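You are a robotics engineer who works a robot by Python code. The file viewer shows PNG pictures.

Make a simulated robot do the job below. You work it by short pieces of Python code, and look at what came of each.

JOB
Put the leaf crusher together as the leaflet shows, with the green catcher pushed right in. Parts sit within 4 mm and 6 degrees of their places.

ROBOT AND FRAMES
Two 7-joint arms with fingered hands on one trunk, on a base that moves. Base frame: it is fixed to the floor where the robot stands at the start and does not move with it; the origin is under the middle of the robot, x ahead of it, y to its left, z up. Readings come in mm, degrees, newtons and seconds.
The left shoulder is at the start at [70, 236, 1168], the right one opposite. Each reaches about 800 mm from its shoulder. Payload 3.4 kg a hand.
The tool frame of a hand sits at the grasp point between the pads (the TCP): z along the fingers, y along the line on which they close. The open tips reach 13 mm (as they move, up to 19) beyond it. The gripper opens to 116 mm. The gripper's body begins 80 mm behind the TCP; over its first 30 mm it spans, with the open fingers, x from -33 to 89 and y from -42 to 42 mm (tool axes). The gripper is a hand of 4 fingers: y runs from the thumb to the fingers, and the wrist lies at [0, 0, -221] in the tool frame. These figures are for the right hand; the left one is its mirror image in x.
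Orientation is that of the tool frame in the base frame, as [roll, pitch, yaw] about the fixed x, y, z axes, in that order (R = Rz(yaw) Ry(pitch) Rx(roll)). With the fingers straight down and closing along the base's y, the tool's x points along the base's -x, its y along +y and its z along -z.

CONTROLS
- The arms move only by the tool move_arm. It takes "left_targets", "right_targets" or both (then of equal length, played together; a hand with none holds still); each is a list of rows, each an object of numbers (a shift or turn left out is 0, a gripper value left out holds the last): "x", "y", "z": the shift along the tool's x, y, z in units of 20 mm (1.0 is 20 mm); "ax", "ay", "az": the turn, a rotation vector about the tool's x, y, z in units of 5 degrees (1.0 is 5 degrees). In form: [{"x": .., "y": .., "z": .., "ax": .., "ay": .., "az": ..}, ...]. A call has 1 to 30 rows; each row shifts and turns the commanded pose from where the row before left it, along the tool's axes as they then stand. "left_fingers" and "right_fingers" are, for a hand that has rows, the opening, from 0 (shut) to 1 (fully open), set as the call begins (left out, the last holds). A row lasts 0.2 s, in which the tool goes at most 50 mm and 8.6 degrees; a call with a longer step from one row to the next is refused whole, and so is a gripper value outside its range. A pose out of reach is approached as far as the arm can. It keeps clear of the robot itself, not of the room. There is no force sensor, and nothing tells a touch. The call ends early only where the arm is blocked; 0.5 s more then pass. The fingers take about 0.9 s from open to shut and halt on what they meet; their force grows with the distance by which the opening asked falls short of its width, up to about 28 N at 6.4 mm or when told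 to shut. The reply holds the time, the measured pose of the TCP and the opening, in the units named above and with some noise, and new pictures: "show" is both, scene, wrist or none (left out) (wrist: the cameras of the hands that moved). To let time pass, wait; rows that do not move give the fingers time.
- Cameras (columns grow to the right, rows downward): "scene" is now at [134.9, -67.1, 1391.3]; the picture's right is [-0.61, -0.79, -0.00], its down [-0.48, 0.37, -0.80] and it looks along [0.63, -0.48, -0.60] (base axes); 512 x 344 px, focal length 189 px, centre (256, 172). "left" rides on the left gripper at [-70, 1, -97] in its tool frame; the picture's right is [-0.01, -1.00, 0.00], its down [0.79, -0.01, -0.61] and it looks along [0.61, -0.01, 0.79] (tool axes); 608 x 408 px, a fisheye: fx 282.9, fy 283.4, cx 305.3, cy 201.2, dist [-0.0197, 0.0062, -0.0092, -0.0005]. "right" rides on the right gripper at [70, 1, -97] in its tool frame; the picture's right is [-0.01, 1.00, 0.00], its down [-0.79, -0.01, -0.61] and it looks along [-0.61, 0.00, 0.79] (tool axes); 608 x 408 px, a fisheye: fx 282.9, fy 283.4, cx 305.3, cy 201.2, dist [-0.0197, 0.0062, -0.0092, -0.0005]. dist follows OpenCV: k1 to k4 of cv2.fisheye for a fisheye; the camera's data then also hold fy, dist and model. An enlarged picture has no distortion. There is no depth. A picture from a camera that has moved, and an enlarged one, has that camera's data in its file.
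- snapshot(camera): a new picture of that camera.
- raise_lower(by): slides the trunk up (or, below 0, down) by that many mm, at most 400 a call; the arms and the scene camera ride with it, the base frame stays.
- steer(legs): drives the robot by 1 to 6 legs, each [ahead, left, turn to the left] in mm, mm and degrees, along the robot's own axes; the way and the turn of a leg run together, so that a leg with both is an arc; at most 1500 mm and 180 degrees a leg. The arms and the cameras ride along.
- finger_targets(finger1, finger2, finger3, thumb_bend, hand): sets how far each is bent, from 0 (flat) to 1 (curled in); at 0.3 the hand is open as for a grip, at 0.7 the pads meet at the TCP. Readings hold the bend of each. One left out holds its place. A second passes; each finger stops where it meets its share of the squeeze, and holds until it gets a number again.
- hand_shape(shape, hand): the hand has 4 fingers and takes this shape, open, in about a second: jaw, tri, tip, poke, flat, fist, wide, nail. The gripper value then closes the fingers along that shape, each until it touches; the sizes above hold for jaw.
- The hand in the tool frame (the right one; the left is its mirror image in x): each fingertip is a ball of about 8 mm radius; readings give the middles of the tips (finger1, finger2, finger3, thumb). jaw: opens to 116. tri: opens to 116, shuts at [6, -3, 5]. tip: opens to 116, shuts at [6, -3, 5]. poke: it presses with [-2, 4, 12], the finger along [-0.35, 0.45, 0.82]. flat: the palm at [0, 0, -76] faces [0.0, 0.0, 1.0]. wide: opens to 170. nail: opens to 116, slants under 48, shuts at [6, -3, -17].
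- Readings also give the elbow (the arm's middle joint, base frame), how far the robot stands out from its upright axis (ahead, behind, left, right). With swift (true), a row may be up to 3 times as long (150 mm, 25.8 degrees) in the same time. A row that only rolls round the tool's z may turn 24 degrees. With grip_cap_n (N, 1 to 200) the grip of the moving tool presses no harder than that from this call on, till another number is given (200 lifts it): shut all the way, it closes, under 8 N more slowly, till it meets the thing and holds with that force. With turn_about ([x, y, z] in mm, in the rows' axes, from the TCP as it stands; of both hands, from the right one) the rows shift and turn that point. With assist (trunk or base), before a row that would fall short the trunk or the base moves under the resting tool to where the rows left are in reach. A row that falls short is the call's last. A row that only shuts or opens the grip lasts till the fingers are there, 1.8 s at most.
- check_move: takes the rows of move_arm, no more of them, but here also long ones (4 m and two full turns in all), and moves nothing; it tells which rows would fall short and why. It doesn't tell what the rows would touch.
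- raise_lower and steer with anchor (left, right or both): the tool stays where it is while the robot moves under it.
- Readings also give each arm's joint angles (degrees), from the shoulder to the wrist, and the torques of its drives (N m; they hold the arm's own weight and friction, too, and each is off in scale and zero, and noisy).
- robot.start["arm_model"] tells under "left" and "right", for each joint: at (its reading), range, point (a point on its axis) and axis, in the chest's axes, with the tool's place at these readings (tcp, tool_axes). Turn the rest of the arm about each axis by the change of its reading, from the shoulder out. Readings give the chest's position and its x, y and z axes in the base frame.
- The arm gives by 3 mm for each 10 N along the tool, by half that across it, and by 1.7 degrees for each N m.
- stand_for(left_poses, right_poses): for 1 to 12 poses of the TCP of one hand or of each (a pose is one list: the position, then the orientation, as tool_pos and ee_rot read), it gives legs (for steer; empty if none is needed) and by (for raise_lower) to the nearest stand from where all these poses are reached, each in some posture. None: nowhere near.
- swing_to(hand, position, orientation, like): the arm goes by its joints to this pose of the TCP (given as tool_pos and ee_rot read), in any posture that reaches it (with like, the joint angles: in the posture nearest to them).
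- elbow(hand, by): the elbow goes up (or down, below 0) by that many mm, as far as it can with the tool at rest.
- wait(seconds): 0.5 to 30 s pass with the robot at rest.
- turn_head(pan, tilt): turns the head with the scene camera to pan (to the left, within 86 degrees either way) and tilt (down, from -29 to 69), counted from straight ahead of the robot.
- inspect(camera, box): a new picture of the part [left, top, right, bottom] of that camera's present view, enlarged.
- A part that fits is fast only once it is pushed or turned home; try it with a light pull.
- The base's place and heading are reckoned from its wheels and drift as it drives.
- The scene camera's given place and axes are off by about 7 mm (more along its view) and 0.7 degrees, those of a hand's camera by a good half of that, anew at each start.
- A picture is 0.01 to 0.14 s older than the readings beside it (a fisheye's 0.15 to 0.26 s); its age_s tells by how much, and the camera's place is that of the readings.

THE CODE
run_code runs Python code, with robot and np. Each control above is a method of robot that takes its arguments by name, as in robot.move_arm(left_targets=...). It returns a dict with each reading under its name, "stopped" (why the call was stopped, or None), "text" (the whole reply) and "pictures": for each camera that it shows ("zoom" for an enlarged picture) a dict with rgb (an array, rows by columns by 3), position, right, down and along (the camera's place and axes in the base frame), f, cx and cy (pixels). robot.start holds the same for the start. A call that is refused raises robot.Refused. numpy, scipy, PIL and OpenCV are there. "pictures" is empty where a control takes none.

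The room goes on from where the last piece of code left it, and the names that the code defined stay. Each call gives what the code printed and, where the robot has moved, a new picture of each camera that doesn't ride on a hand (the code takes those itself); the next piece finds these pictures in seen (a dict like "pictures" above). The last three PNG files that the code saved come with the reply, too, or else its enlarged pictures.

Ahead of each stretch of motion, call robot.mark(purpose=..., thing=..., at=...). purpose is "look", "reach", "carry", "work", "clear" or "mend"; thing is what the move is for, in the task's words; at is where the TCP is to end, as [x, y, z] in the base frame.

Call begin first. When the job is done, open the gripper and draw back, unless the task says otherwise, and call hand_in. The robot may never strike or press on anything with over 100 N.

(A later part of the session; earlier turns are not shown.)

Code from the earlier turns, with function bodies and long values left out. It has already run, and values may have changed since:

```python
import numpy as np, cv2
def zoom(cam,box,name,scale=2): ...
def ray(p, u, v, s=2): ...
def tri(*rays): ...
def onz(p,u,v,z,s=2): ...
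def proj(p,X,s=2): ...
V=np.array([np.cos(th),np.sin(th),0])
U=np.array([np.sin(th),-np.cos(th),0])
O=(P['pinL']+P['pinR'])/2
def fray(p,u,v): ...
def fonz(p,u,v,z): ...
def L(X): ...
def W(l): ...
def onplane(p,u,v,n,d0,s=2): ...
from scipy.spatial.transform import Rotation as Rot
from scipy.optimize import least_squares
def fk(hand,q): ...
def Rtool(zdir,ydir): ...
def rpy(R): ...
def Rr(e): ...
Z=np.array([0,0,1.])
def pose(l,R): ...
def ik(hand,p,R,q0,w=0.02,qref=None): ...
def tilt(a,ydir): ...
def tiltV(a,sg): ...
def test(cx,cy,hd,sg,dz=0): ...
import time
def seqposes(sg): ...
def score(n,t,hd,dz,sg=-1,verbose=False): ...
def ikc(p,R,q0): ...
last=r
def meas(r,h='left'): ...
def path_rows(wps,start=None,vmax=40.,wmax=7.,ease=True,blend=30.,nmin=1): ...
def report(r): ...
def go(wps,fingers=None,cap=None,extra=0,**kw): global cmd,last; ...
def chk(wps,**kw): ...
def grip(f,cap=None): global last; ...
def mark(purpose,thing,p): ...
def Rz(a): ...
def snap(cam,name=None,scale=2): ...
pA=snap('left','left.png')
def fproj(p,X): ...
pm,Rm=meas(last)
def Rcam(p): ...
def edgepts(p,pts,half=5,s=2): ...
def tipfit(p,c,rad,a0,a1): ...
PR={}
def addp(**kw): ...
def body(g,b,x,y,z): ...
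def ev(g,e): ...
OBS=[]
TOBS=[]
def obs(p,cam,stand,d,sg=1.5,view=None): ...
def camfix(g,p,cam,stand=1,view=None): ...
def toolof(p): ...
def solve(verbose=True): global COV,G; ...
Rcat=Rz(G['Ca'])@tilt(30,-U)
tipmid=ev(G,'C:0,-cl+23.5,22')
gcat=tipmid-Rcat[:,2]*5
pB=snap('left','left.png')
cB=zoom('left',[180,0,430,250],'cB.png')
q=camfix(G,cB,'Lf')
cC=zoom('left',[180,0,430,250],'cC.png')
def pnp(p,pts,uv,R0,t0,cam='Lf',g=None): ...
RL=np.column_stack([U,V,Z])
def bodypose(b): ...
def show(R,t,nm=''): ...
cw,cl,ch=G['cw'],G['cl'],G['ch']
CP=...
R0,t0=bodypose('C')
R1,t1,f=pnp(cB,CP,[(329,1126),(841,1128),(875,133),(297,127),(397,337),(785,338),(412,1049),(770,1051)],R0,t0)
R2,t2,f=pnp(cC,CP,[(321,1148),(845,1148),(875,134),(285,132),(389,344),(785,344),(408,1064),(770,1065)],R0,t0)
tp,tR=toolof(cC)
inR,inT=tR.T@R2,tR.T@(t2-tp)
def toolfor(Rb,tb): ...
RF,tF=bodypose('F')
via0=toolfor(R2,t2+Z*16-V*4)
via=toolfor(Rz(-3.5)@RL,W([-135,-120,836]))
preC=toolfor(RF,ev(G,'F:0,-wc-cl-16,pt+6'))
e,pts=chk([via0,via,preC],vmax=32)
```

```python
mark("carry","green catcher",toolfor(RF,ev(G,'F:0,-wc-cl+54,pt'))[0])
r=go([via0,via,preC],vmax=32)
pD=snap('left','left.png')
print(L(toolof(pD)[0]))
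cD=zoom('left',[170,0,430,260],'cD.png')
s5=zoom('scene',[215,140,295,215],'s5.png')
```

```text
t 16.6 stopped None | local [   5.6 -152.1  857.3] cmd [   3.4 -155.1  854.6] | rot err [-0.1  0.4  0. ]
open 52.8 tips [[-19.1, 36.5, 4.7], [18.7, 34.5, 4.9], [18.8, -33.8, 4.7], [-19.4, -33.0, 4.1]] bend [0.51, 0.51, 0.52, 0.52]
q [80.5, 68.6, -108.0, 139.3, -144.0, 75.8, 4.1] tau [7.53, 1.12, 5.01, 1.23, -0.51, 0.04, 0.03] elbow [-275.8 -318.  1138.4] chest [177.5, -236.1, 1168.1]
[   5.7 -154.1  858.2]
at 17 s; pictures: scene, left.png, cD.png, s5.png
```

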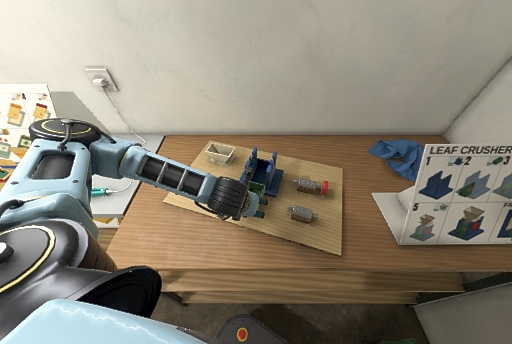

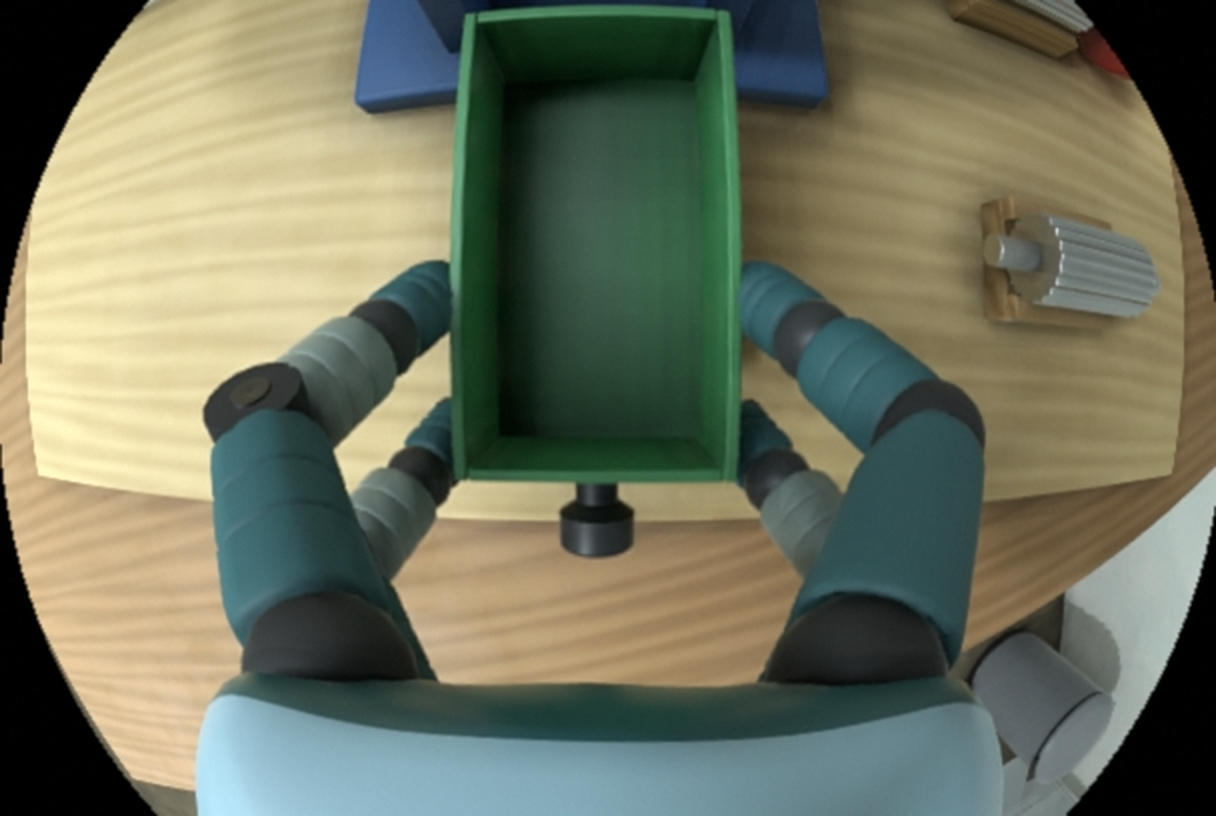

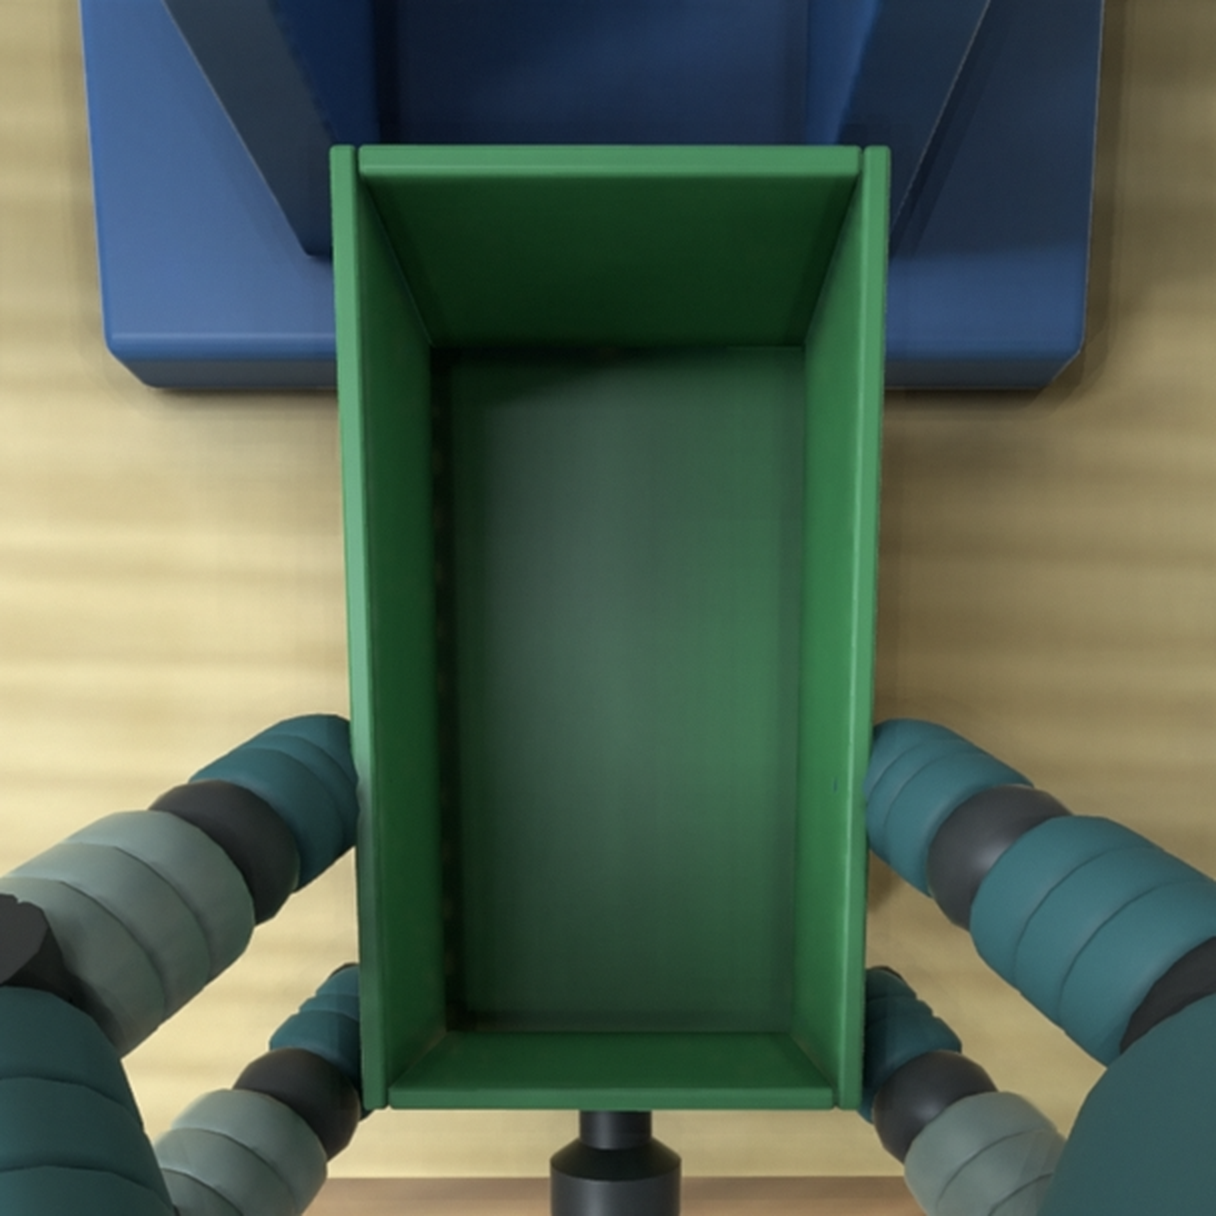

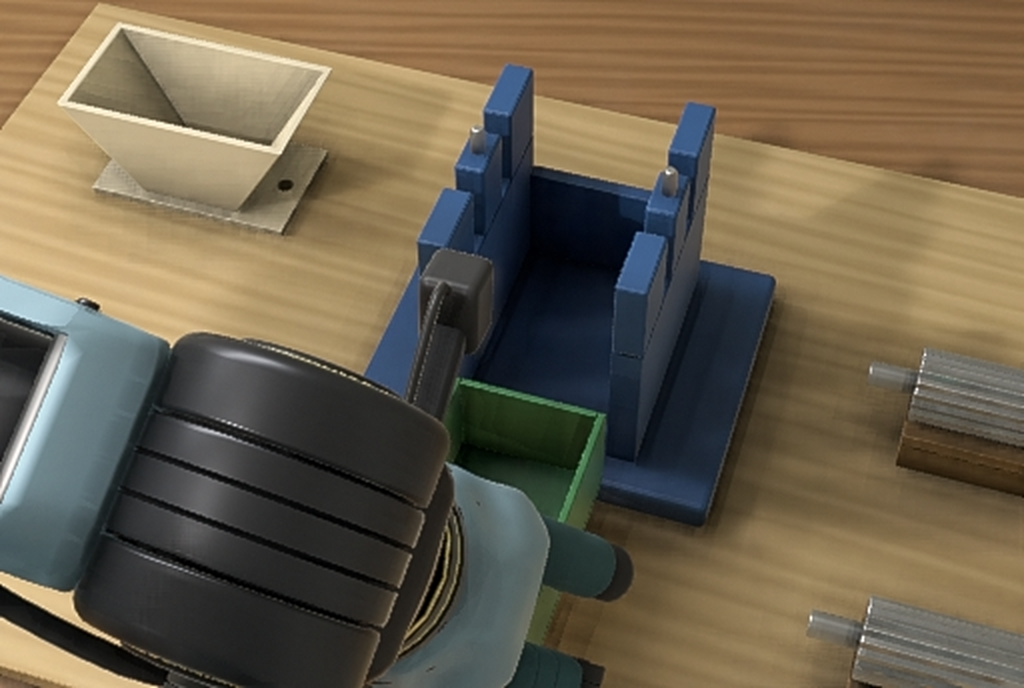

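```python
LOBS=[]
def lobs(p,cam,lst,sg=1.5,view=None):
    for a,b,(u,v) in lst: LOBS.append((p,cam,1,a,b,u,v,sg,view))
    if view and view+'0' not in PR:
        for i in range(3): PR[f'{view}{i}']=[0,.5];PR[f'{view}r{i}']=[0,.08]
_comp={}
def evc(g,e):
    if e not in _comp: b,s=e.split(':');_comp[e]=(b,compile(s,'e','eval'))
    b,c=_comp[e];x,y,z=eval(c,{},g);a=np.radians(g[b+'a']);ca,sa=np.cos(a),np.sin(a)
    return O+U*(g[b+'u']+x*ca-y*sa)+V*(g[b+'v']+x*sa+y*ca)+Z*(g['zm']+z)
def solve(verbose=True,nfev=12):
    global G,COV
    keys=list(PR);x0=np.array([PR[k][0] for k in keys],float);sg=np.array([PR[k][1] for k in keys],float)
    TP=[toolof(o[0]) for o in TOBS]
    def res(x):
        g=dict(zip(keys,x));out=[];cache={};pc={}
        def cam_(p,cam,stand,view):
            if id(p) not in cache: cache[id(p)]=camfix(g,p,cam,stand,view)
            return cache[id(p)]
        def pt(e):
            if e not in pc: pc[e]=evc(g,e)
            return pc[e]
        for p,cam,stand,e,u,v,s,view in OBS:
            a=proj(cam_(p,cam,stand,view),pt(e));out+=[(a[0]-u)/s,(a[1]-v)/s]
        for p,cam,stand,ea,eb,u,v,s,view in LOBS:
            q=cam_(p,cam,stand,view);a=proj(q,pt(ea));b=proj(q,pt(eb));d=b-a
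            out.append((d[0]*(v-a[1])-d[1]*(u-a[0]))/np.hypot(*d)/s)
        for (p,t,u,v,s),(tp,tR) in zip(TOBS,TP):
            out+=list((proj(camfix(g,p,'Lf'),tp+tR@np.array(t))-[u,v])/s)
        return np.r_[out,(x-x0)/sg]
    xs=np.array([G.get(k,PR[k][0]) for k in keys],float)
    s=least_squares(res,xs,loss='soft_l1',f_scale=2.,max_nfev=nfev,x_scale='jac')
    G=dict(zip(keys,s.x));COV=dict(zip(keys,np.sqrt(np.diag(np.linalg.inv(s.jac.T@s.jac)))))
    f=s.fun
    if verbose:
        for i,o in enumerate(OBS):
            if np.hypot(*f[2*i:2*i+2])>2.5: print('big',o[1],o[7],o[3],o[4:6],f[2*i:2*i+2]*o[6])
        n=2*len(OBS);print('lines',f[n:n+len(LOBS)].round(1));n+=len(LOBS);print('tips',(f[n:n+2*len(TOBS)]).round(1))
        print('; '.join(f'{k} {G[k]:.2f}±{COV[k]:.2f}' for k in keys if not k.startswith('w_')))
        print({k[:-1]:[round(G[k[:-1]+str(i)],1) for i in range(3)] for k in keys if k.startswith('w_') and k[-1]=='0' and k[-2]!='r'})
obs(cD,'Lf',1,{'F:-wo,-wc,pt':(304,256)},2,view='w_D')
lobs(cD,'Lf',[('F:-pa,-pb,pt-1','F:-pa,pb,pt-1',(82,10)),('F:-pa,-pb,pt-1','F:-pa,pb,pt-1',(103,320)),('F:pa,-pb,pt-1','F:pa,pb,pt-1',(1103,10)),('F:pa,-pb,pt-1','F:pa,pb,pt-1',(1086,320)),
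 ('F:-pa,-pb,pt-.4','F:pa,-pb,pt-.4',(200,346)),('F:-pa,-pb,pt-.4','F:pa,-pb,pt-.4',(1000,348)),('F:-pa,-pb,.6','F:pa,-pb,.6',(200,388)),('F:-pa,-pb,.6','F:pa,-pb,.6',(1000,390)),
 ('F:-wo,-wc+.5,pt','F:-wo,-wc+.5,h1',(165,5)),('F:wo,-wc+.5,pt','F:wo,-wc+.5,h1',(989,5)),('F:wo,-wc+.5,pt','F:wo,-wc+.5,h1',(895,235)),('F:-wi,-wc+.5,pt','F:-wi,-wc+.5,h1',(270,5)),('F:wi,-wc+.5,pt','F:wi,-wc+.5,h1',(880,5))],2.5,view='w_D')
aD=zoom('left',[480,85,590,175],'aD.png')
t0=time.time();solve();print(time.time()-t0)
```

```text
big Rr None F:-wi,bv,pt (633, 672) [4.5 4.8]
big Rr None C:cw,-cl,ch (866, 399) [-6.5 -3.3]
lines [ 0.6  0.5 -0.4  0.3 -1.2 -1.7  1.   0.5 -0.8  0.8  2.  -1.1 -0.2]
tips [-0.1 -0.4  0.6  1.2  0.3  0.4 -0.6 -0.9]
St0 3.44±1.93; Sr0 -0.05±0.12; St1 -0.15±1.77; Sr1 -0.40±0.16; St2 8.66±1.98; Sr2 0.01±0.11; Rrt0 3.28±1.69; Rrr0 -0.03±0.10; Rrt1 0.95±1.35; Rrr1 0.13±0.13; Rrt2 1.00±1.67; Rrr2 -0.10±0.15; Lft0 2.96±0.39; Lfr0 -0.00±0.21; Lft1 1.73±0.50; Lfr1 -0.15±0.14; Lft2 -3.91±0.47; Lfr2 0.09±0.15; ox 0.61±1.23; oy -3.19±1.57; oa 0.04±0.11; zm 810.60±1.00; Fu -0.41±0.63; Fv -4.93±0.77; Fa 0.80±0.15; pa 74.20±0.31; pb 64.09±0.37; pt 12.96±0.42; wi 31.64±0.13; wo 42.68±0.16; wc 51.51±0.23; h1 76.12±0.46; h2 110.61±0.48; s1 10.72±0.20; s2 22.35±0.18; hp 122.32±0.55; bv 46.03±1.14; bh 58.40±0.61; Cu -219.42±0.52; Cv -78.07±0.51; Ca -8.63±0.16; cw 29.09±0.12; cl 51.54±0.20; ch 39.03±0.40; Hu -192.26±0.83; Hv 52.13±1.10; Ha 0.92±0.24; hw 52.83±0.27; hd 29.47±0.28; hh 53.70±0.70; hpw 46.92±0.29; hpd 27.80±0.33; hpt 3.25±0.75; hho 37.04±0.47; Au 171.69±1.04; Av -113.84±1.20; Aa 1.20±0.33; Bu 169.84±1.11; Bv 5.47±4.42; Ba 0.04±4.95; rz 28.70±1.18; al 48.12±0.27; bl 30.00±3.00
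{'w_b2': [np.float64(0.0), np.float64(0.0), np.float64(-0.1)], 'w_c3': [np.float64(-0.0), np.float64(0.1), np.float64(0.0)], 'w_A': [np.float64(0.7), np.float64(-0.4), np.float64(-0.2)], 'w_B': [np.float64(-0.5), np.float64(1.2), np.float64(1.1)], 'w_D': [np.float64(-0.1), np.float64(-0.5), np.float64(-0.6)]}
6.709932804107666
at 17 s; pictures: aD.png
```

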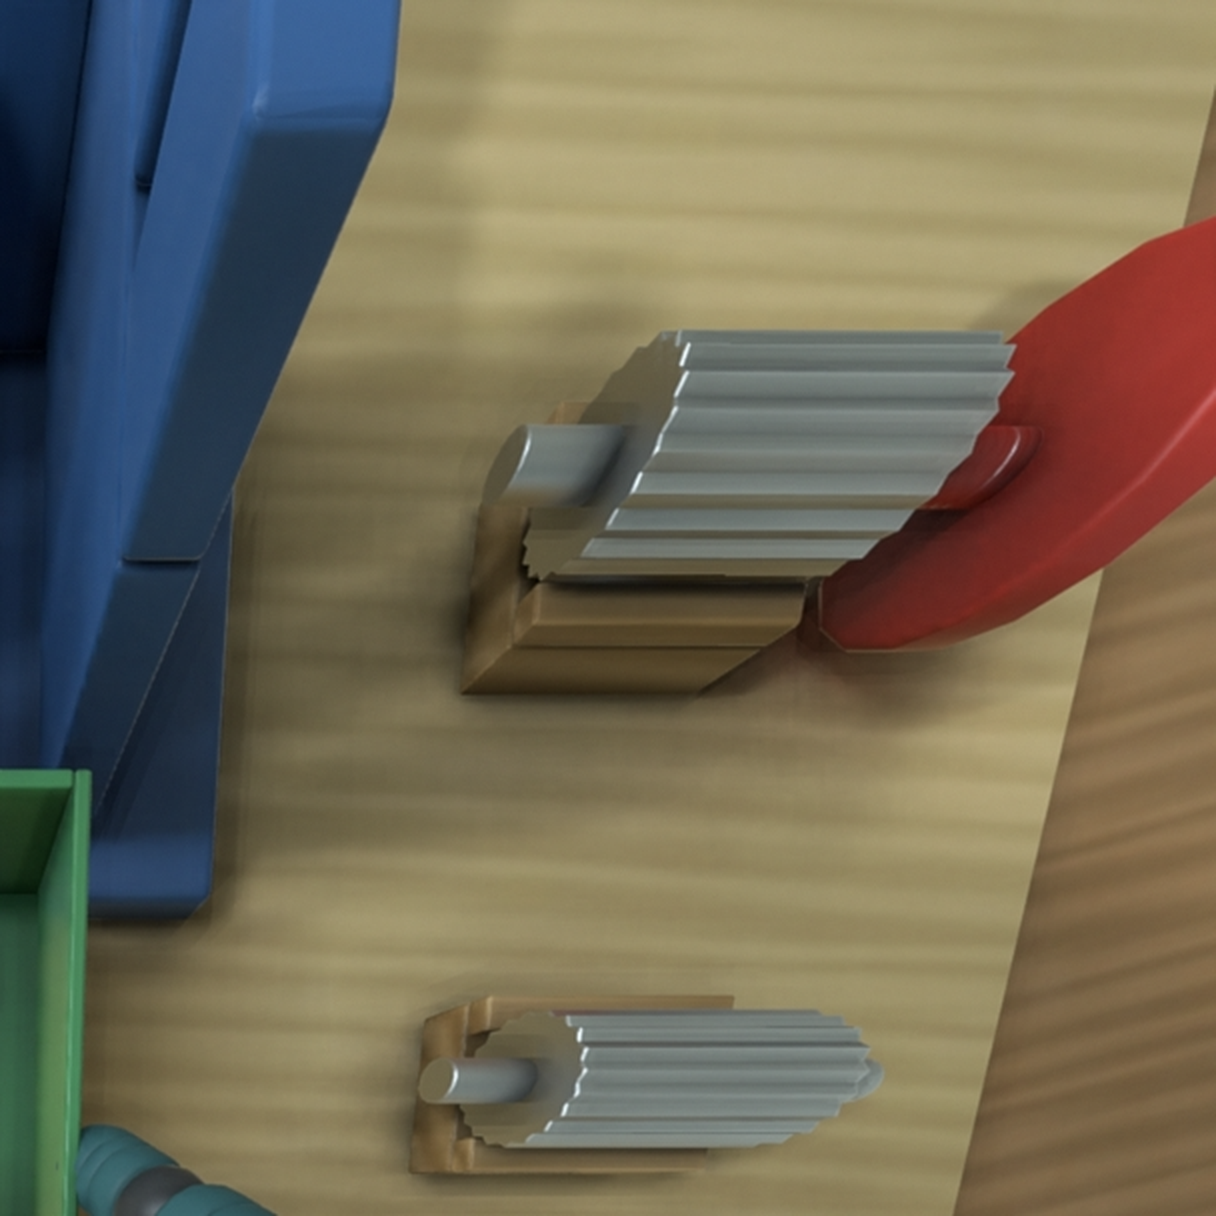

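```python
obs(aD,'Lf',1,{'A:-al,0,rz':(437,1081),'B:-al,0,rz':(507,466),'F:wi+.3,-wc+.3,h1':(124,560),'F:wo-.3,-wc+.3,h1':(201,560)},2.5,view='w_D')
solve(verbose=False)
print({k:round(float(G[k]),2) for k in 'zm Fu Fv Fa pt wi wo wc h1 h2 bv cw cl ch Au Av Aa Bu Bv rz al'.split()})
def pnp(p,pts,uv,R0,t0,view=None):
    q=camfix(G,p,'Lf',1,view)
    def res(x):
        R=Rot.from_rotvec(x[3:]).as_matrix()@R0
        return np.concatenate([proj(q,t0+x[:3]+R@np.array(a))-b for a,b in zip(pts,uv)])
    s=least_squares(res,np.zeros(6),x_scale=[1,1,1,.01,.01,.01])
    return Rot.from_rotvec(s.x[3:]).as_matrix()@R0,t0+s.x[:3],s.fun
cw,cl,ch=G['cw'],G['cl'],G['ch']
CP=[(-cw,-cl,ch-.5),(cw,-cl,ch-.5),(cw,cl,ch-.5),(-cw,cl,ch-.5),(-cw+3,cl-3,3),(cw-3,cl-3,3),(-cw+3,-cl+3,3),(cw-3,-cl+3,3)]
RF,tF=bodypose('F')
R3,t3,f=pnp(cD,CP,[(363,1109),(862,1110),(891,145),(330,145),(430,346),(805,346),(446,1032),(791,1033)],RF,ev(G,'F:0,-120,20'),view='w_D')
def inF(R,t,nm=''):
    RF,tF=bodypose('F');print(nm,'in frame: pos',(RF.T@(t-tF)).round(2).tolist(),'rot',np.degrees(Rot.from_matrix(RF.T@R).as_rotvec()).round(2).tolist())
inF(R3,t3,'catcher');print(f)
pm,Rm=meas(last)
for t in last['left_fingertips']: print(RF.T@(toolof(cD)[0]+toolof(cD)[1]@np.array(t)-tF))
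```

```text
{'zm': 810.61, 'Fu': -0.39, 'Fv': -4.83, 'Fa': 0.83, 'pt': 12.92, 'wi': 31.65, 'wo': 42.69, 'wc': 51.52, 'h1': 76.14, 'h2': 110.63, 'bv': 46.07, 'cw': 29.08, 'cl': 51.53, 'ch': 39.04, 'Au': 171.78, 'Av': -112.72, 'Aa': 1.14, 'Bu': 169.94, 'Bv': 6.87, 'rz': 27.59, 'al': 48.26}
catcher in frame: pos [3.65, -117.67, 21.0] rot [-0.7, -0.23, -0.03]
[ 0.8  2.2 -1.   1.8  0.1 -2.2 -0.6 -2.9  2.1  3.3 -1.6  3.8  2.4 -2.5
 -2.  -3.1]
[ -32.6 -130.3   52.9]
[ -30.6 -163.1   34.1]
[  37.6 -163.5   34.2]
[  36.9 -130.5   53.5]
at 17 s; pictures: none, as the robot has not moved
```

```python
def toolv(p,view):
    tp,tR=toolof(p)
    if view and view+'0' in G:
        c=np.array(p['position']);Q=Rot.from_rotvec(np.radians([G[f'{view}r{i}'] for i in range(3)])).as_matrix()
        tp=c+Q@(tp-c)+np.array([G[f'{view}{i}'] for i in range(3)]);tR=Q@tR
    return tp,tR
tp,tR=toolv(cD,'w_D');cmd=[tp,tR]
inR,inT=tR.T@R3,tR.T@(t3-tp)
def Fp(u,v,z): return evc(G,f'F:{u},{v},{z}')
w1=toolfor(RF,Fp(0,-110,16.5));w2=toolfor(RF,Fp(0,-56,15));w3=toolfor(RF,Fp(0,-50.5,12.8))
mark("carry","green catcher",w3[0])
r=go([w1,w2,w3],vmax=12)
cE=zoom('left',[170,0,430,260],'cE.png')
s6=zoom('scene',[230,145,295,210],'s6.png')
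print(L(toolof(cE)[0]))
```

```text
t 18.6 stopped None | local [ -0.  -88.8 851.4] cmd [  1.6 -87.1 849. ] | rot err [-0.3 -0.1  0.5]
open 52.8 tips [[-19.1, 35.5, 4.0], [18.7, 34.5, 4.9], [18.8, -33.8, 4.7], [-19.4, -33.0, 4.1]] bend [0.51, 0.51, 0.52, 0.52]
q [80.8, 65.3, -105.4, 126.5, -140.0, 69.5, -2.7] tau [7.21, 1.3, 4.72, -0.12, -0.35, -0.04, 0.0] elbow [-268.2 -304.7 1138.6] chest [176.6, -236.3, 1168.5]
[  0.3 -89.3 851.1]
at 19 s; pictures: scene, cE.png, s6.png
```

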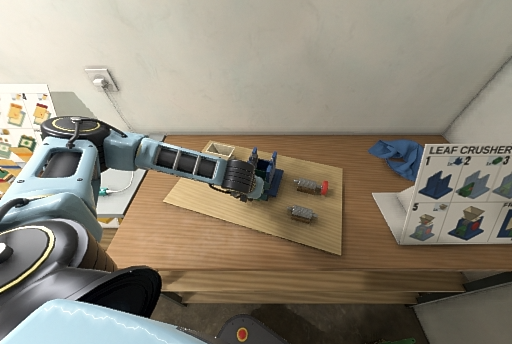

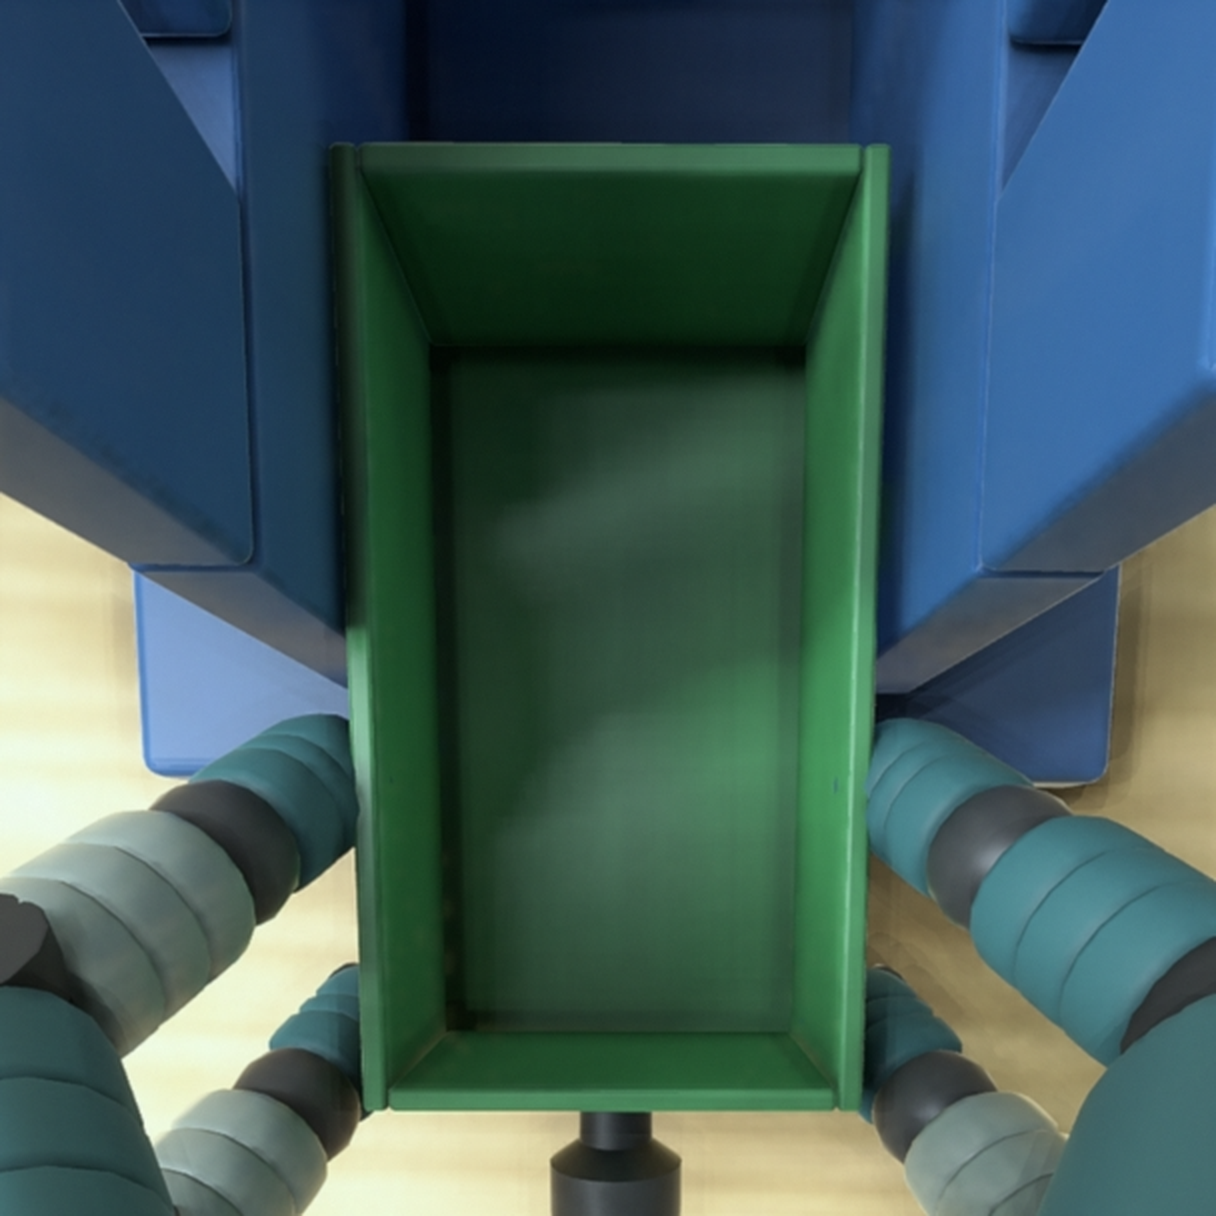

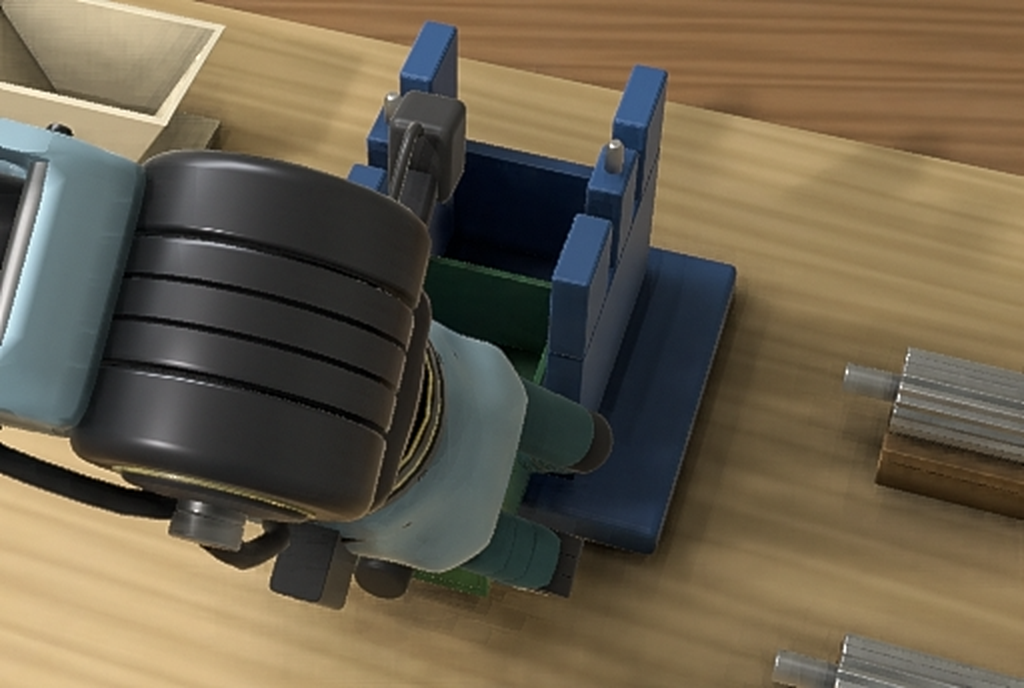

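```python
obs(cE,'Lf',1,{'F:-wo+.3,-wc+.3,h1':(131,566),'F:-wi-.3,-wc+.3,h1':(255,567),'F:wi+.3,-wc+.3,h1':(980,573),'F:wo-.3,-wc+.3,h1':(1110,573),'F:-wi-.3,-s1+.3,h1':(233,37),'F:wi+.3,-s1+.3,h1':(1007,43)},3,view='w_E')
lobs(cE,'Lf',[('F:-pa,-pb,pt-1','F:-pa,pb,pt-1',(134,600)),('F:-pa,-pb,pt-1','F:-pa,pb,pt-1',(142,750)),('F:pa,-pb,pt-1','F:pa,pb,pt-1',(1119,600)),('F:pa,-pb,pt-1','F:pa,pb,pt-1',(1107,750)),
 ('F:-pa,-pb,pt-1','F:pa,-pb,pt-1',(170,776)),('F:-pa,-pb,pt-1','F:pa,-pb,pt-1',(1075,783)),
 ('F:-wo,-wc+.5,pt','F:-wo,-wc+.5,h1',(5,496)),('F:-wo,-wc+.5,pt','F:-wo,-wc+.5,h1',(340,685)),('F:wo,-wc+.5,pt','F:wo,-wc+.5,h1',(1210,513)),
 ('F:-wi,-s2-.5,h1','F:-wi,-s2-.5,h2',(124,5)),('F:-wi,-s2-.5,h1','F:-wi,-s2-.5,h2',(228,180)),('F:wi,-s2-.5,h1','F:wi,-s2-.5,h2',(1105,5)),('F:wi,-s2-.5,h1','F:wi,-s2-.5,h2',(1009,180))],3,view='w_E')
solve()
RF,tF=bodypose('F')
R4,t4,f=pnp(cE,CP,[(363,1111),(862,1111),(891,144),(331,143),(430,346),(805,346),(446,1033),(791,1034)],RF,Fp(0,-50,13),view='w_E')
inF(R4,t4,'catcher');print(f)
```

```text
big Rr None F:-wi,bv,pt (633, 672) [4.6 5. ]
big Rr None C:cw,-cl,ch (866, 399) [-6.1 -3.1]
lines [ 0.8  0.4 -0.3  0.1 -1.5 -1.2  0.7  1.1 -1.1  0.9  2.1 -2.2  0.4 -0.5
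 -0.5  0.2 -0.5  0.4  0.5 -0.6 -0.2  0.9  1.3  0.5 -2.1 -1.6]
tips [-0.1 -0.5  0.6  1.2  0.2  0.5 -0.6 -0.9]
St0 4.40±1.83; Sr0 0.01±0.11; St1 0.26±1.65; Sr1 -0.46±0.15; St2 8.32±1.77; Sr2 -0.09±0.11; Rrt0 2.13±1.56; Rrr0 -0.04±0.10; Rrt1 0.96±1.27; Rrr1 0.17±0.13; Rrt2 0.44±1.49; Rrr2 -0.24±0.14; Lft0 2.86±0.32; Lfr0 0.06±0.14; Lft1 1.88±0.38; Lfr1 -0.11±0.10; Lft2 -3.91±0.47; Lfr2 0.08±0.14; ox 0.57±1.21; oy -2.90±1.53; oa 0.02±0.11; zm 810.41±0.82; Fu -0.65±0.51; Fv -3.68±0.58; Fa 1.00±0.14; pa 74.38±0.26; pb 64.64±0.32; pt 12.86±0.40; wi 31.54±0.11; wo 42.82±0.14; wc 51.89±0.21; h1 76.05±0.42; h2 110.49±0.44; s1 10.55±0.17; s2 22.20±0.17; hp 122.24±0.51; bv 46.02±1.17; bh 58.12±0.60; Cu -219.56±0.50; Cv -77.90±0.48; Ca -8.58±0.15; cw 29.13±0.11; cl 51.62±0.18; ch 39.09±0.39; Hu -192.76±0.80; Hv 52.75±1.02; Ha 1.07±0.23; hw 52.90±0.26; hd 29.56±0.27; hh 53.73±0.69; hpw 47.00±0.28; hpd 27.86±0.33; hpt 3.22±0.74; hho 37.11±0.46; Au 172.11±0.80; Av -111.80±0.80; Aa 1.27±0.31; Bu 170.12±0.90; Bv 8.01±4.27; Ba -0.02±4.95; rz 27.63±0.65; al 48.34±0.23; bl 30.00±3.00
{'w_b2': [np.float64(0.0), np.float64(-0.0), np.float64(-0.1)], 'w_c3': [np.float64(-0.0), np.float64(0.0), np.float64(0.0)], 'w_A': [np.float64(0.8), np.float64(-0.3), np.float64(-0.2)], 'w_B': [np.float64(-0.3), np.float64(1.2), np.float64(1.1)], 'w_D': [np.float64(0.3), np.float64(-0.8), np.float64(-0.6)], 'w_E': [np.float64(-0.7), np.float64(0.1), np.float64(0.1)]}
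catcher in frame: pos [-1.14, -54.52, 15.54] rot [0.23, 0.03, 0.33]
[ 0.4  1.3 -0.1  1.8  1.  -1.7 -1.7 -2.2  1.8  3.1 -1.3  3.9  1.9 -2.6
 -1.8 -3.2]
at 19 s; pictures: none, as the robot has not moved
```

```python
tp,tR=toolv(cE,'w_E');cmd=[tp,tR]
inR,inT=tR.T@R4,tR.T@(t4-tp)
w=toolfor(RF,Fp(0,-50.2,13.0))
r=go([w],vmax=6,ease=False)
mark("clear","green catcher",w[0]-RF[:,1]*51)
r=grip(0.62)
r=go([(w[0]-RF[:,1]*51,w[1])],vmax=20)
cF=zoom('left',[170,0,430,260],'cF.png')
s7=zoom('scene',[230,145,295,210],'s7.png')
```

```text
t 19.3 stopped None | local [  0.6 -83.6 849.7] cmd [  1.6 -85.6 848.7] | rot err [-0.3 -0.3  0. ]
open 52.8 tips [[-19.1, 35.5, 4.0], [18.7, 34.5, 4.9], [18.8, -33.8, 4.7], [-19.4, -33.0, 4.1]] bend [0.51, 0.51, 0.52, 0.52]
q [80.7, 64.8, -105.2, 125.4, -139.9, 68.9, -3.4] tau [5.83, 0.82, 3.68, -0.53, 0.01, -0.28, -0.04] elbow [-265.9 -302.  1136.8] chest [176.0, -237.2, 1168.9]
t 20.7 stopped None | local [  0.9 -81.9 845.8] cmd [  1.6 -85.6 848.7] | rot err [-0.3 -0.1 -0.2]
open 72.5 tips [[-19.0, 43.8, 4.6], [18.8, 43.7, 5.2], [19.3, -44.5, 4.4], [-19.0, -43.8, 4.4]] bend [0.45, 0.45, 0.45, 0.45]
q [80.5, 64.6, -105.4, 125.0, -140.1, 68.5, -3.3] tau [8.55, 1.67, 5.62, 1.23, -0.47, 0.03, -0.01] elbow [-261.3 -299.7 1138.4] chest [178.0, -237.2, 1169.5]
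t 22.3 stopped None | local [   0.7 -133.9  847. ] cmd [   2.5 -136.6  848.7] | rot err [ 0.1  0.2 -0.2]
open 72.9 tips [[-19.0, 43.8, 4.6], [18.8, 43.7, 5.2], [19.3, -44.5, 4.4], [-19.0, -43.8, 4.4]] bend [0.45, 0.45, 0.45, 0.44]
q [80.1, 68.2, -108.8, 135.3, -145.1, 72.8, 2.7] tau [6.92, 1.79, 4.75, 1.59, -0.54, -0.01, 0.04] elbow [-273.9 -313.  1139.4] chest [177.7, -237.0, 1169.9]
at 22 s; pictures: scene, cF.png, s7.png
```

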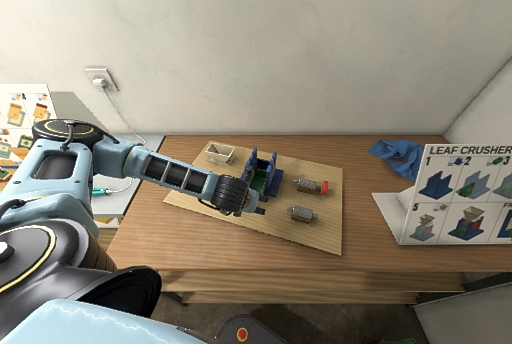

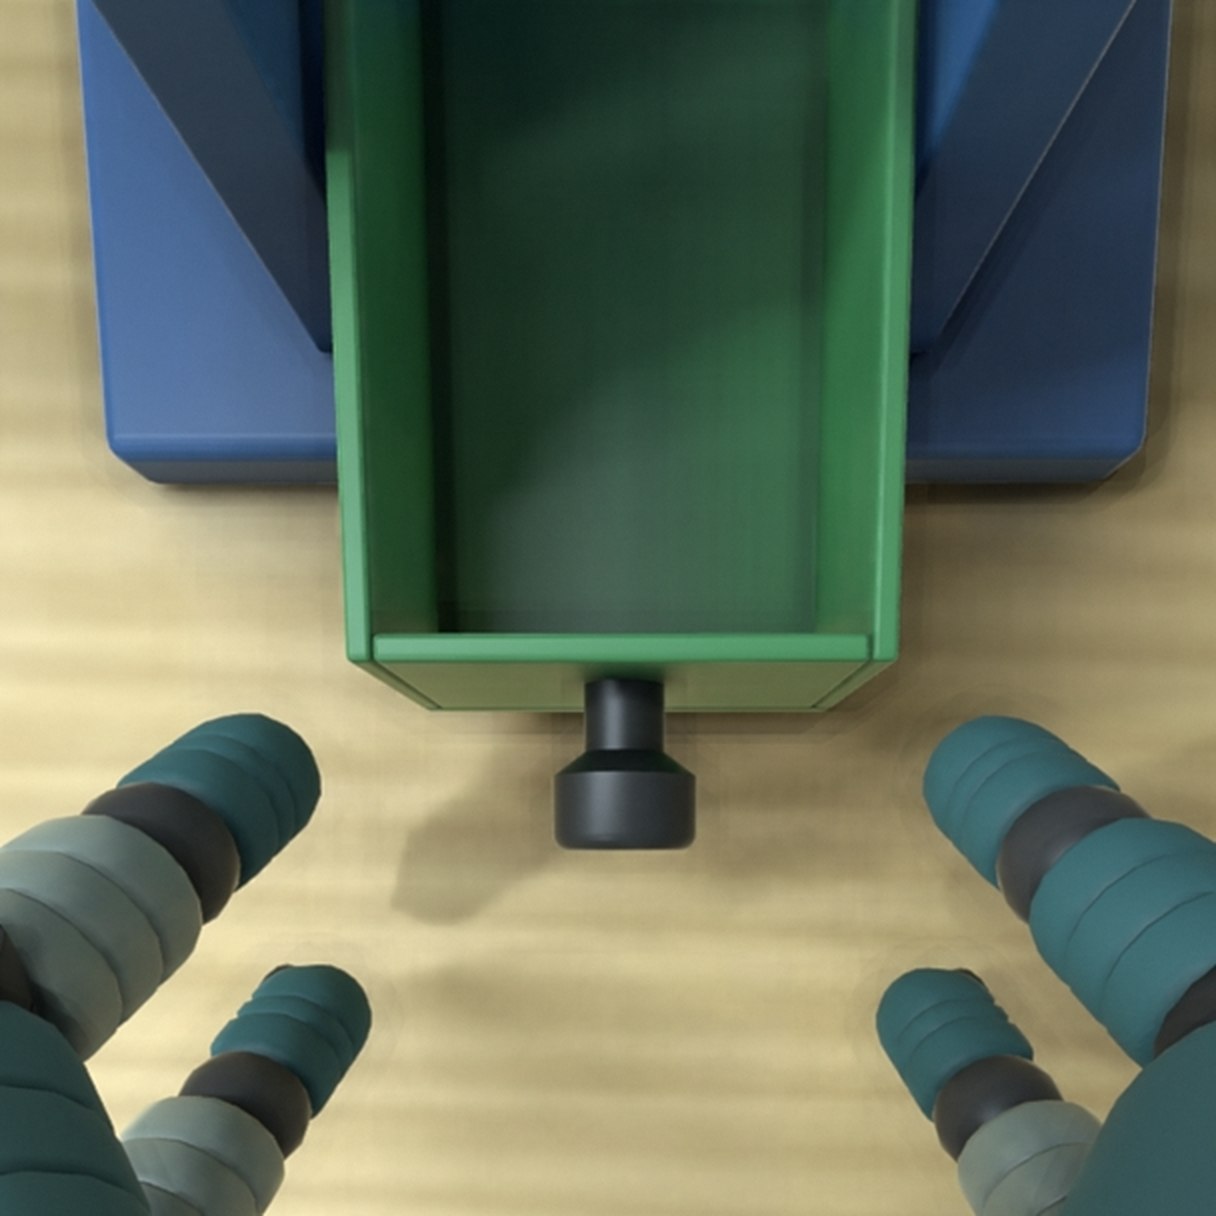

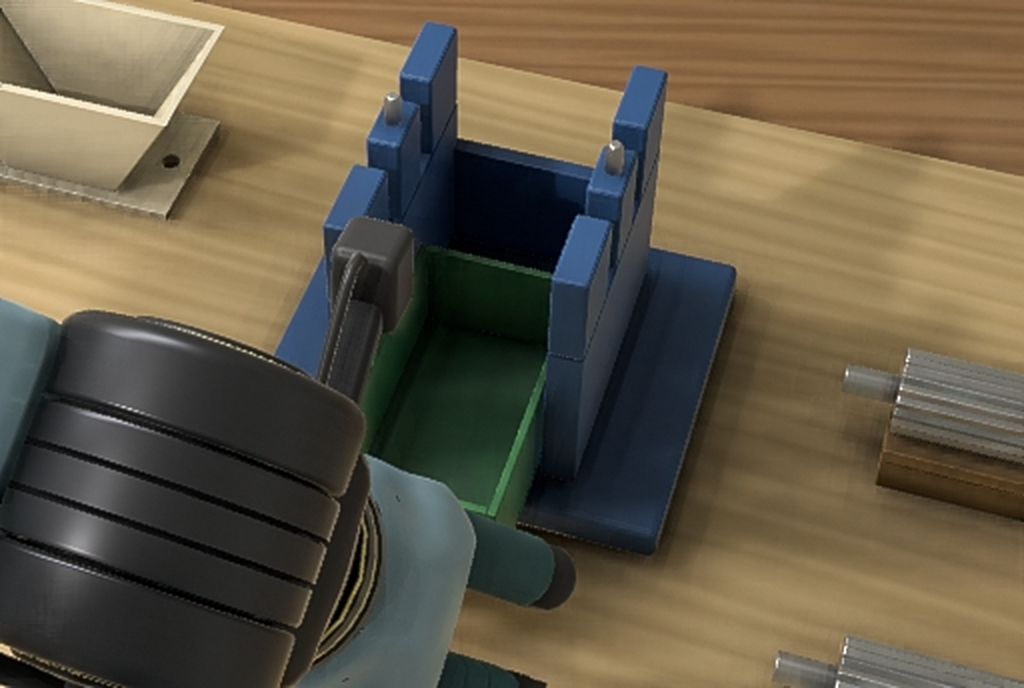

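```python
obs(cF,'Lf',1,{'F:-wo,-wc,pt':(318,352),'F:wo,-wc,pt':(928,354)},3,view='w_F')
lobs(cF,'Lf',[('F:-pa,-pb,pt-1','F:-pa,pb,pt-1',(78,10)),('F:-pa,-pb,pt-1','F:-pa,pb,pt-1',(106,420)),('F:pa,-pb,pt-1','F:pa,pb,pt-1',(1172,10)),('F:pa,-pb,pt-1','F:pa,pb,pt-1',(1146,420)),
 ('F:-pa,-pb,pt-.4','F:pa,-pb,pt-.4',(200,447)),('F:-pa,-pb,pt-.4','F:pa,-pb,pt-.4',(1050,447)),('F:-pa,-pb,.6','F:pa,-pb,.6',(200,483)),('F:-pa,-pb,.6','F:pa,-pb,.6',(1050,482)),
 ('F:-wo,-wc+.5,pt','F:-wo,-wc+.5,h1',(92,5)),('F:wo,-wc+.5,pt','F:wo,-wc+.5,h1',(1131,5))],2.5,view='w_F')
addp(Du=(0,10),Dv=(-52,10),Da=(1,3))
obs(cF,'Lf',1,{'D:-cw,-cl,pt+ch-.5':(347,660),'D:cw,-cl,pt+ch-.5':(899,661),'D:-cw,-cl,pt+.3':(426,711),'D:cw,-cl,pt+.3':(825,712)},2,view='w_F')
lobs(cF,'Lf',[('D:-cw,-cl,pt+ch-.5','D:-cw,cl,pt+ch-.5',(328,160)),('D:cw,-cl,pt+ch-.5','D:cw,cl,pt+ch-.5',(919,10))],2,view='w_F')
solve()
RF,tF=bodypose('F')
inF(*bodypose('D'),'catcher')
tp,tR=toolv(cF,'w_F')
for t in last['left_fingertips']: print(RF.T@(tp+tR@np.array(t)-tF))
```

```text
big Rr None F:-wi,bv,pt (633, 672) [4.7 5.1]
big Rr None C:cw,-cl,ch (866, 399) [-6.2 -2.7]
lines [ 0.6  0.3 -0.2  0.1 -1.  -0.7  0.5  0.8 -0.7  0.7  1.9 -1.9  0.4 -0.7
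 -0.7  0.3 -0.5  0.8  0.7 -0.4 -0.1  0.8  1.4  0.5 -2.  -1.6  0.7  1.1
  0.  -0.2 -0.8 -0.6  0.4  0.2 -1.8  0.5 -0.9  0.6]
tips [-0.1 -0.5  0.6  1.3  0.3  0.5 -0.6 -1. ]
St0 3.93±1.80; Sr0 0.02±0.11; St1 0.52±1.63; Sr1 -0.45±0.15; St2 8.96±1.72; Sr2 -0.05±0.10; Rrt0 3.05±1.54; Rrr0 -0.07±0.10; Rrt1 0.95±1.25; Rrr1 0.12±0.13; Rrt2 1.08±1.46; Rrr2 -0.20±0.14; Lft0 2.95±0.29; Lfr0 0.09±0.12; Lft1 1.95±0.35; Lfr1 -0.14±0.09; Lft2 -3.91±0.47; Lfr2 0.10±0.13; ox 0.63±1.21; oy -2.91±1.53; oa 0.02±0.11; zm 810.53±0.80; Fu -0.76±0.47; Fv -4.40±0.56; Fa 0.95±0.13; pa 74.09±0.24; pb 64.32±0.29; pt 13.42±0.35; wi 31.47±0.11; wo 42.74±0.14; wc 51.82±0.21; h1 76.37±0.40; h2 110.75±0.42; s1 10.55±0.17; s2 22.16±0.17; hp 122.47±0.49; bv 45.92±1.19; bh 58.50±0.57; Cu -219.57±0.50; Cv -77.95±0.48; Ca -8.61±0.15; cw 29.15±0.10; cl 51.60±0.17; ch 39.36±0.35; Hu -192.69±0.80; Hv 52.48±1.02; Ha 1.02±0.23; hw 52.84±0.26; hd 29.53±0.27; hh 53.89±0.69; hpw 46.93±0.28; hpd 27.82±0.33; hpt 3.45±0.74; hho 37.06±0.46; Au 171.55±0.76; Av -112.34±0.75; Aa 1.20±0.31; Bu 169.65±0.86; Bv 7.35±4.26; Ba -0.01±4.95; rz 27.88±0.63; al 48.26±0.23; bl 30.00±3.00; Du 0.37±0.45; Dv -53.56±0.48; Da 0.85±0.21
{'w_b2': [np.float64(0.0), np.float64(0.0), np.float64(-0.1)], 'w_c3': [np.float64(-0.0), np.float64(0.0), np.float64(0.1)], 'w_A': [np.float64(0.7), np.float64(-0.2), np.float64(-0.0)], 'w_B': [np.float64(-0.3), np.float64(1.3), np.float64(1.4)], 'w_D': [np.float64(0.2), np.float64(-0.4), np.float64(-0.6)], 'w_E': [np.float64(-1.0), np.float64(0.6), np.float64(0.2)], 'w_F': [np.float64(0.3), np.float64(-0.9), np.float64(-0.5)]}
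catcher in frame: pos [0.32, -49.18, 0.0] rot [0.0, 0.0, -0.1]
[ -43.9 -112.4   41.1]
[ -44.  -144.8   21.7]
[  44.2 -146.1   21.6]
[  43.7 -112.9   40.8]
at 22 s; pictures: none, as the robot has not moved
```

```python
cmd=[tp,tR]
tgt=tp+RF[:,1]*46.5+RF[:,0]*0.3+Z*0.5
mark("work","green catcher",tgt)
rows,end,pts=path_rows([(tgt,tR)],vmax=8)
r=robot.move_arm(left_targets=[dict(x=0.),dict(x=0.)]+rows,left_fingers=0.215);last=r;cmd=list(end);report(r)
cG=zoom('left',[170,0,430,260],'cG.png')
s8=zoom('scene',[230,145,295,210],'s8.png')
gG=zoom('left',[230,0,370,40],'gG.png')
```

```text
t 25.7 stopped None | local [  1.5 -87.6 845.7] cmd [  0.7 -89.2 846.3] | rot err [-0.2  0.2  0.2]
open 24.1 tips [[-19.1, 20.9, 4.3], [18.7, 19.6, 4.5], [19.1, -19.6, 4.8], [-18.5, -20.5, 5.6]] bend [0.61, 0.62, 0.61, 0.62]
q [81.0, 64.8, -106.2, 125.8, -139.9, 68.7, -2.8] tau [10.01, 1.15, 7.55, -0.63, -1.45, -0.22, -0.14] elbow [-264.  -306.2 1137.5] chest [177.1, -235.3, 1169.2]
at 26 s; pictures: scene, cG.png, s8.png, gG.png
```

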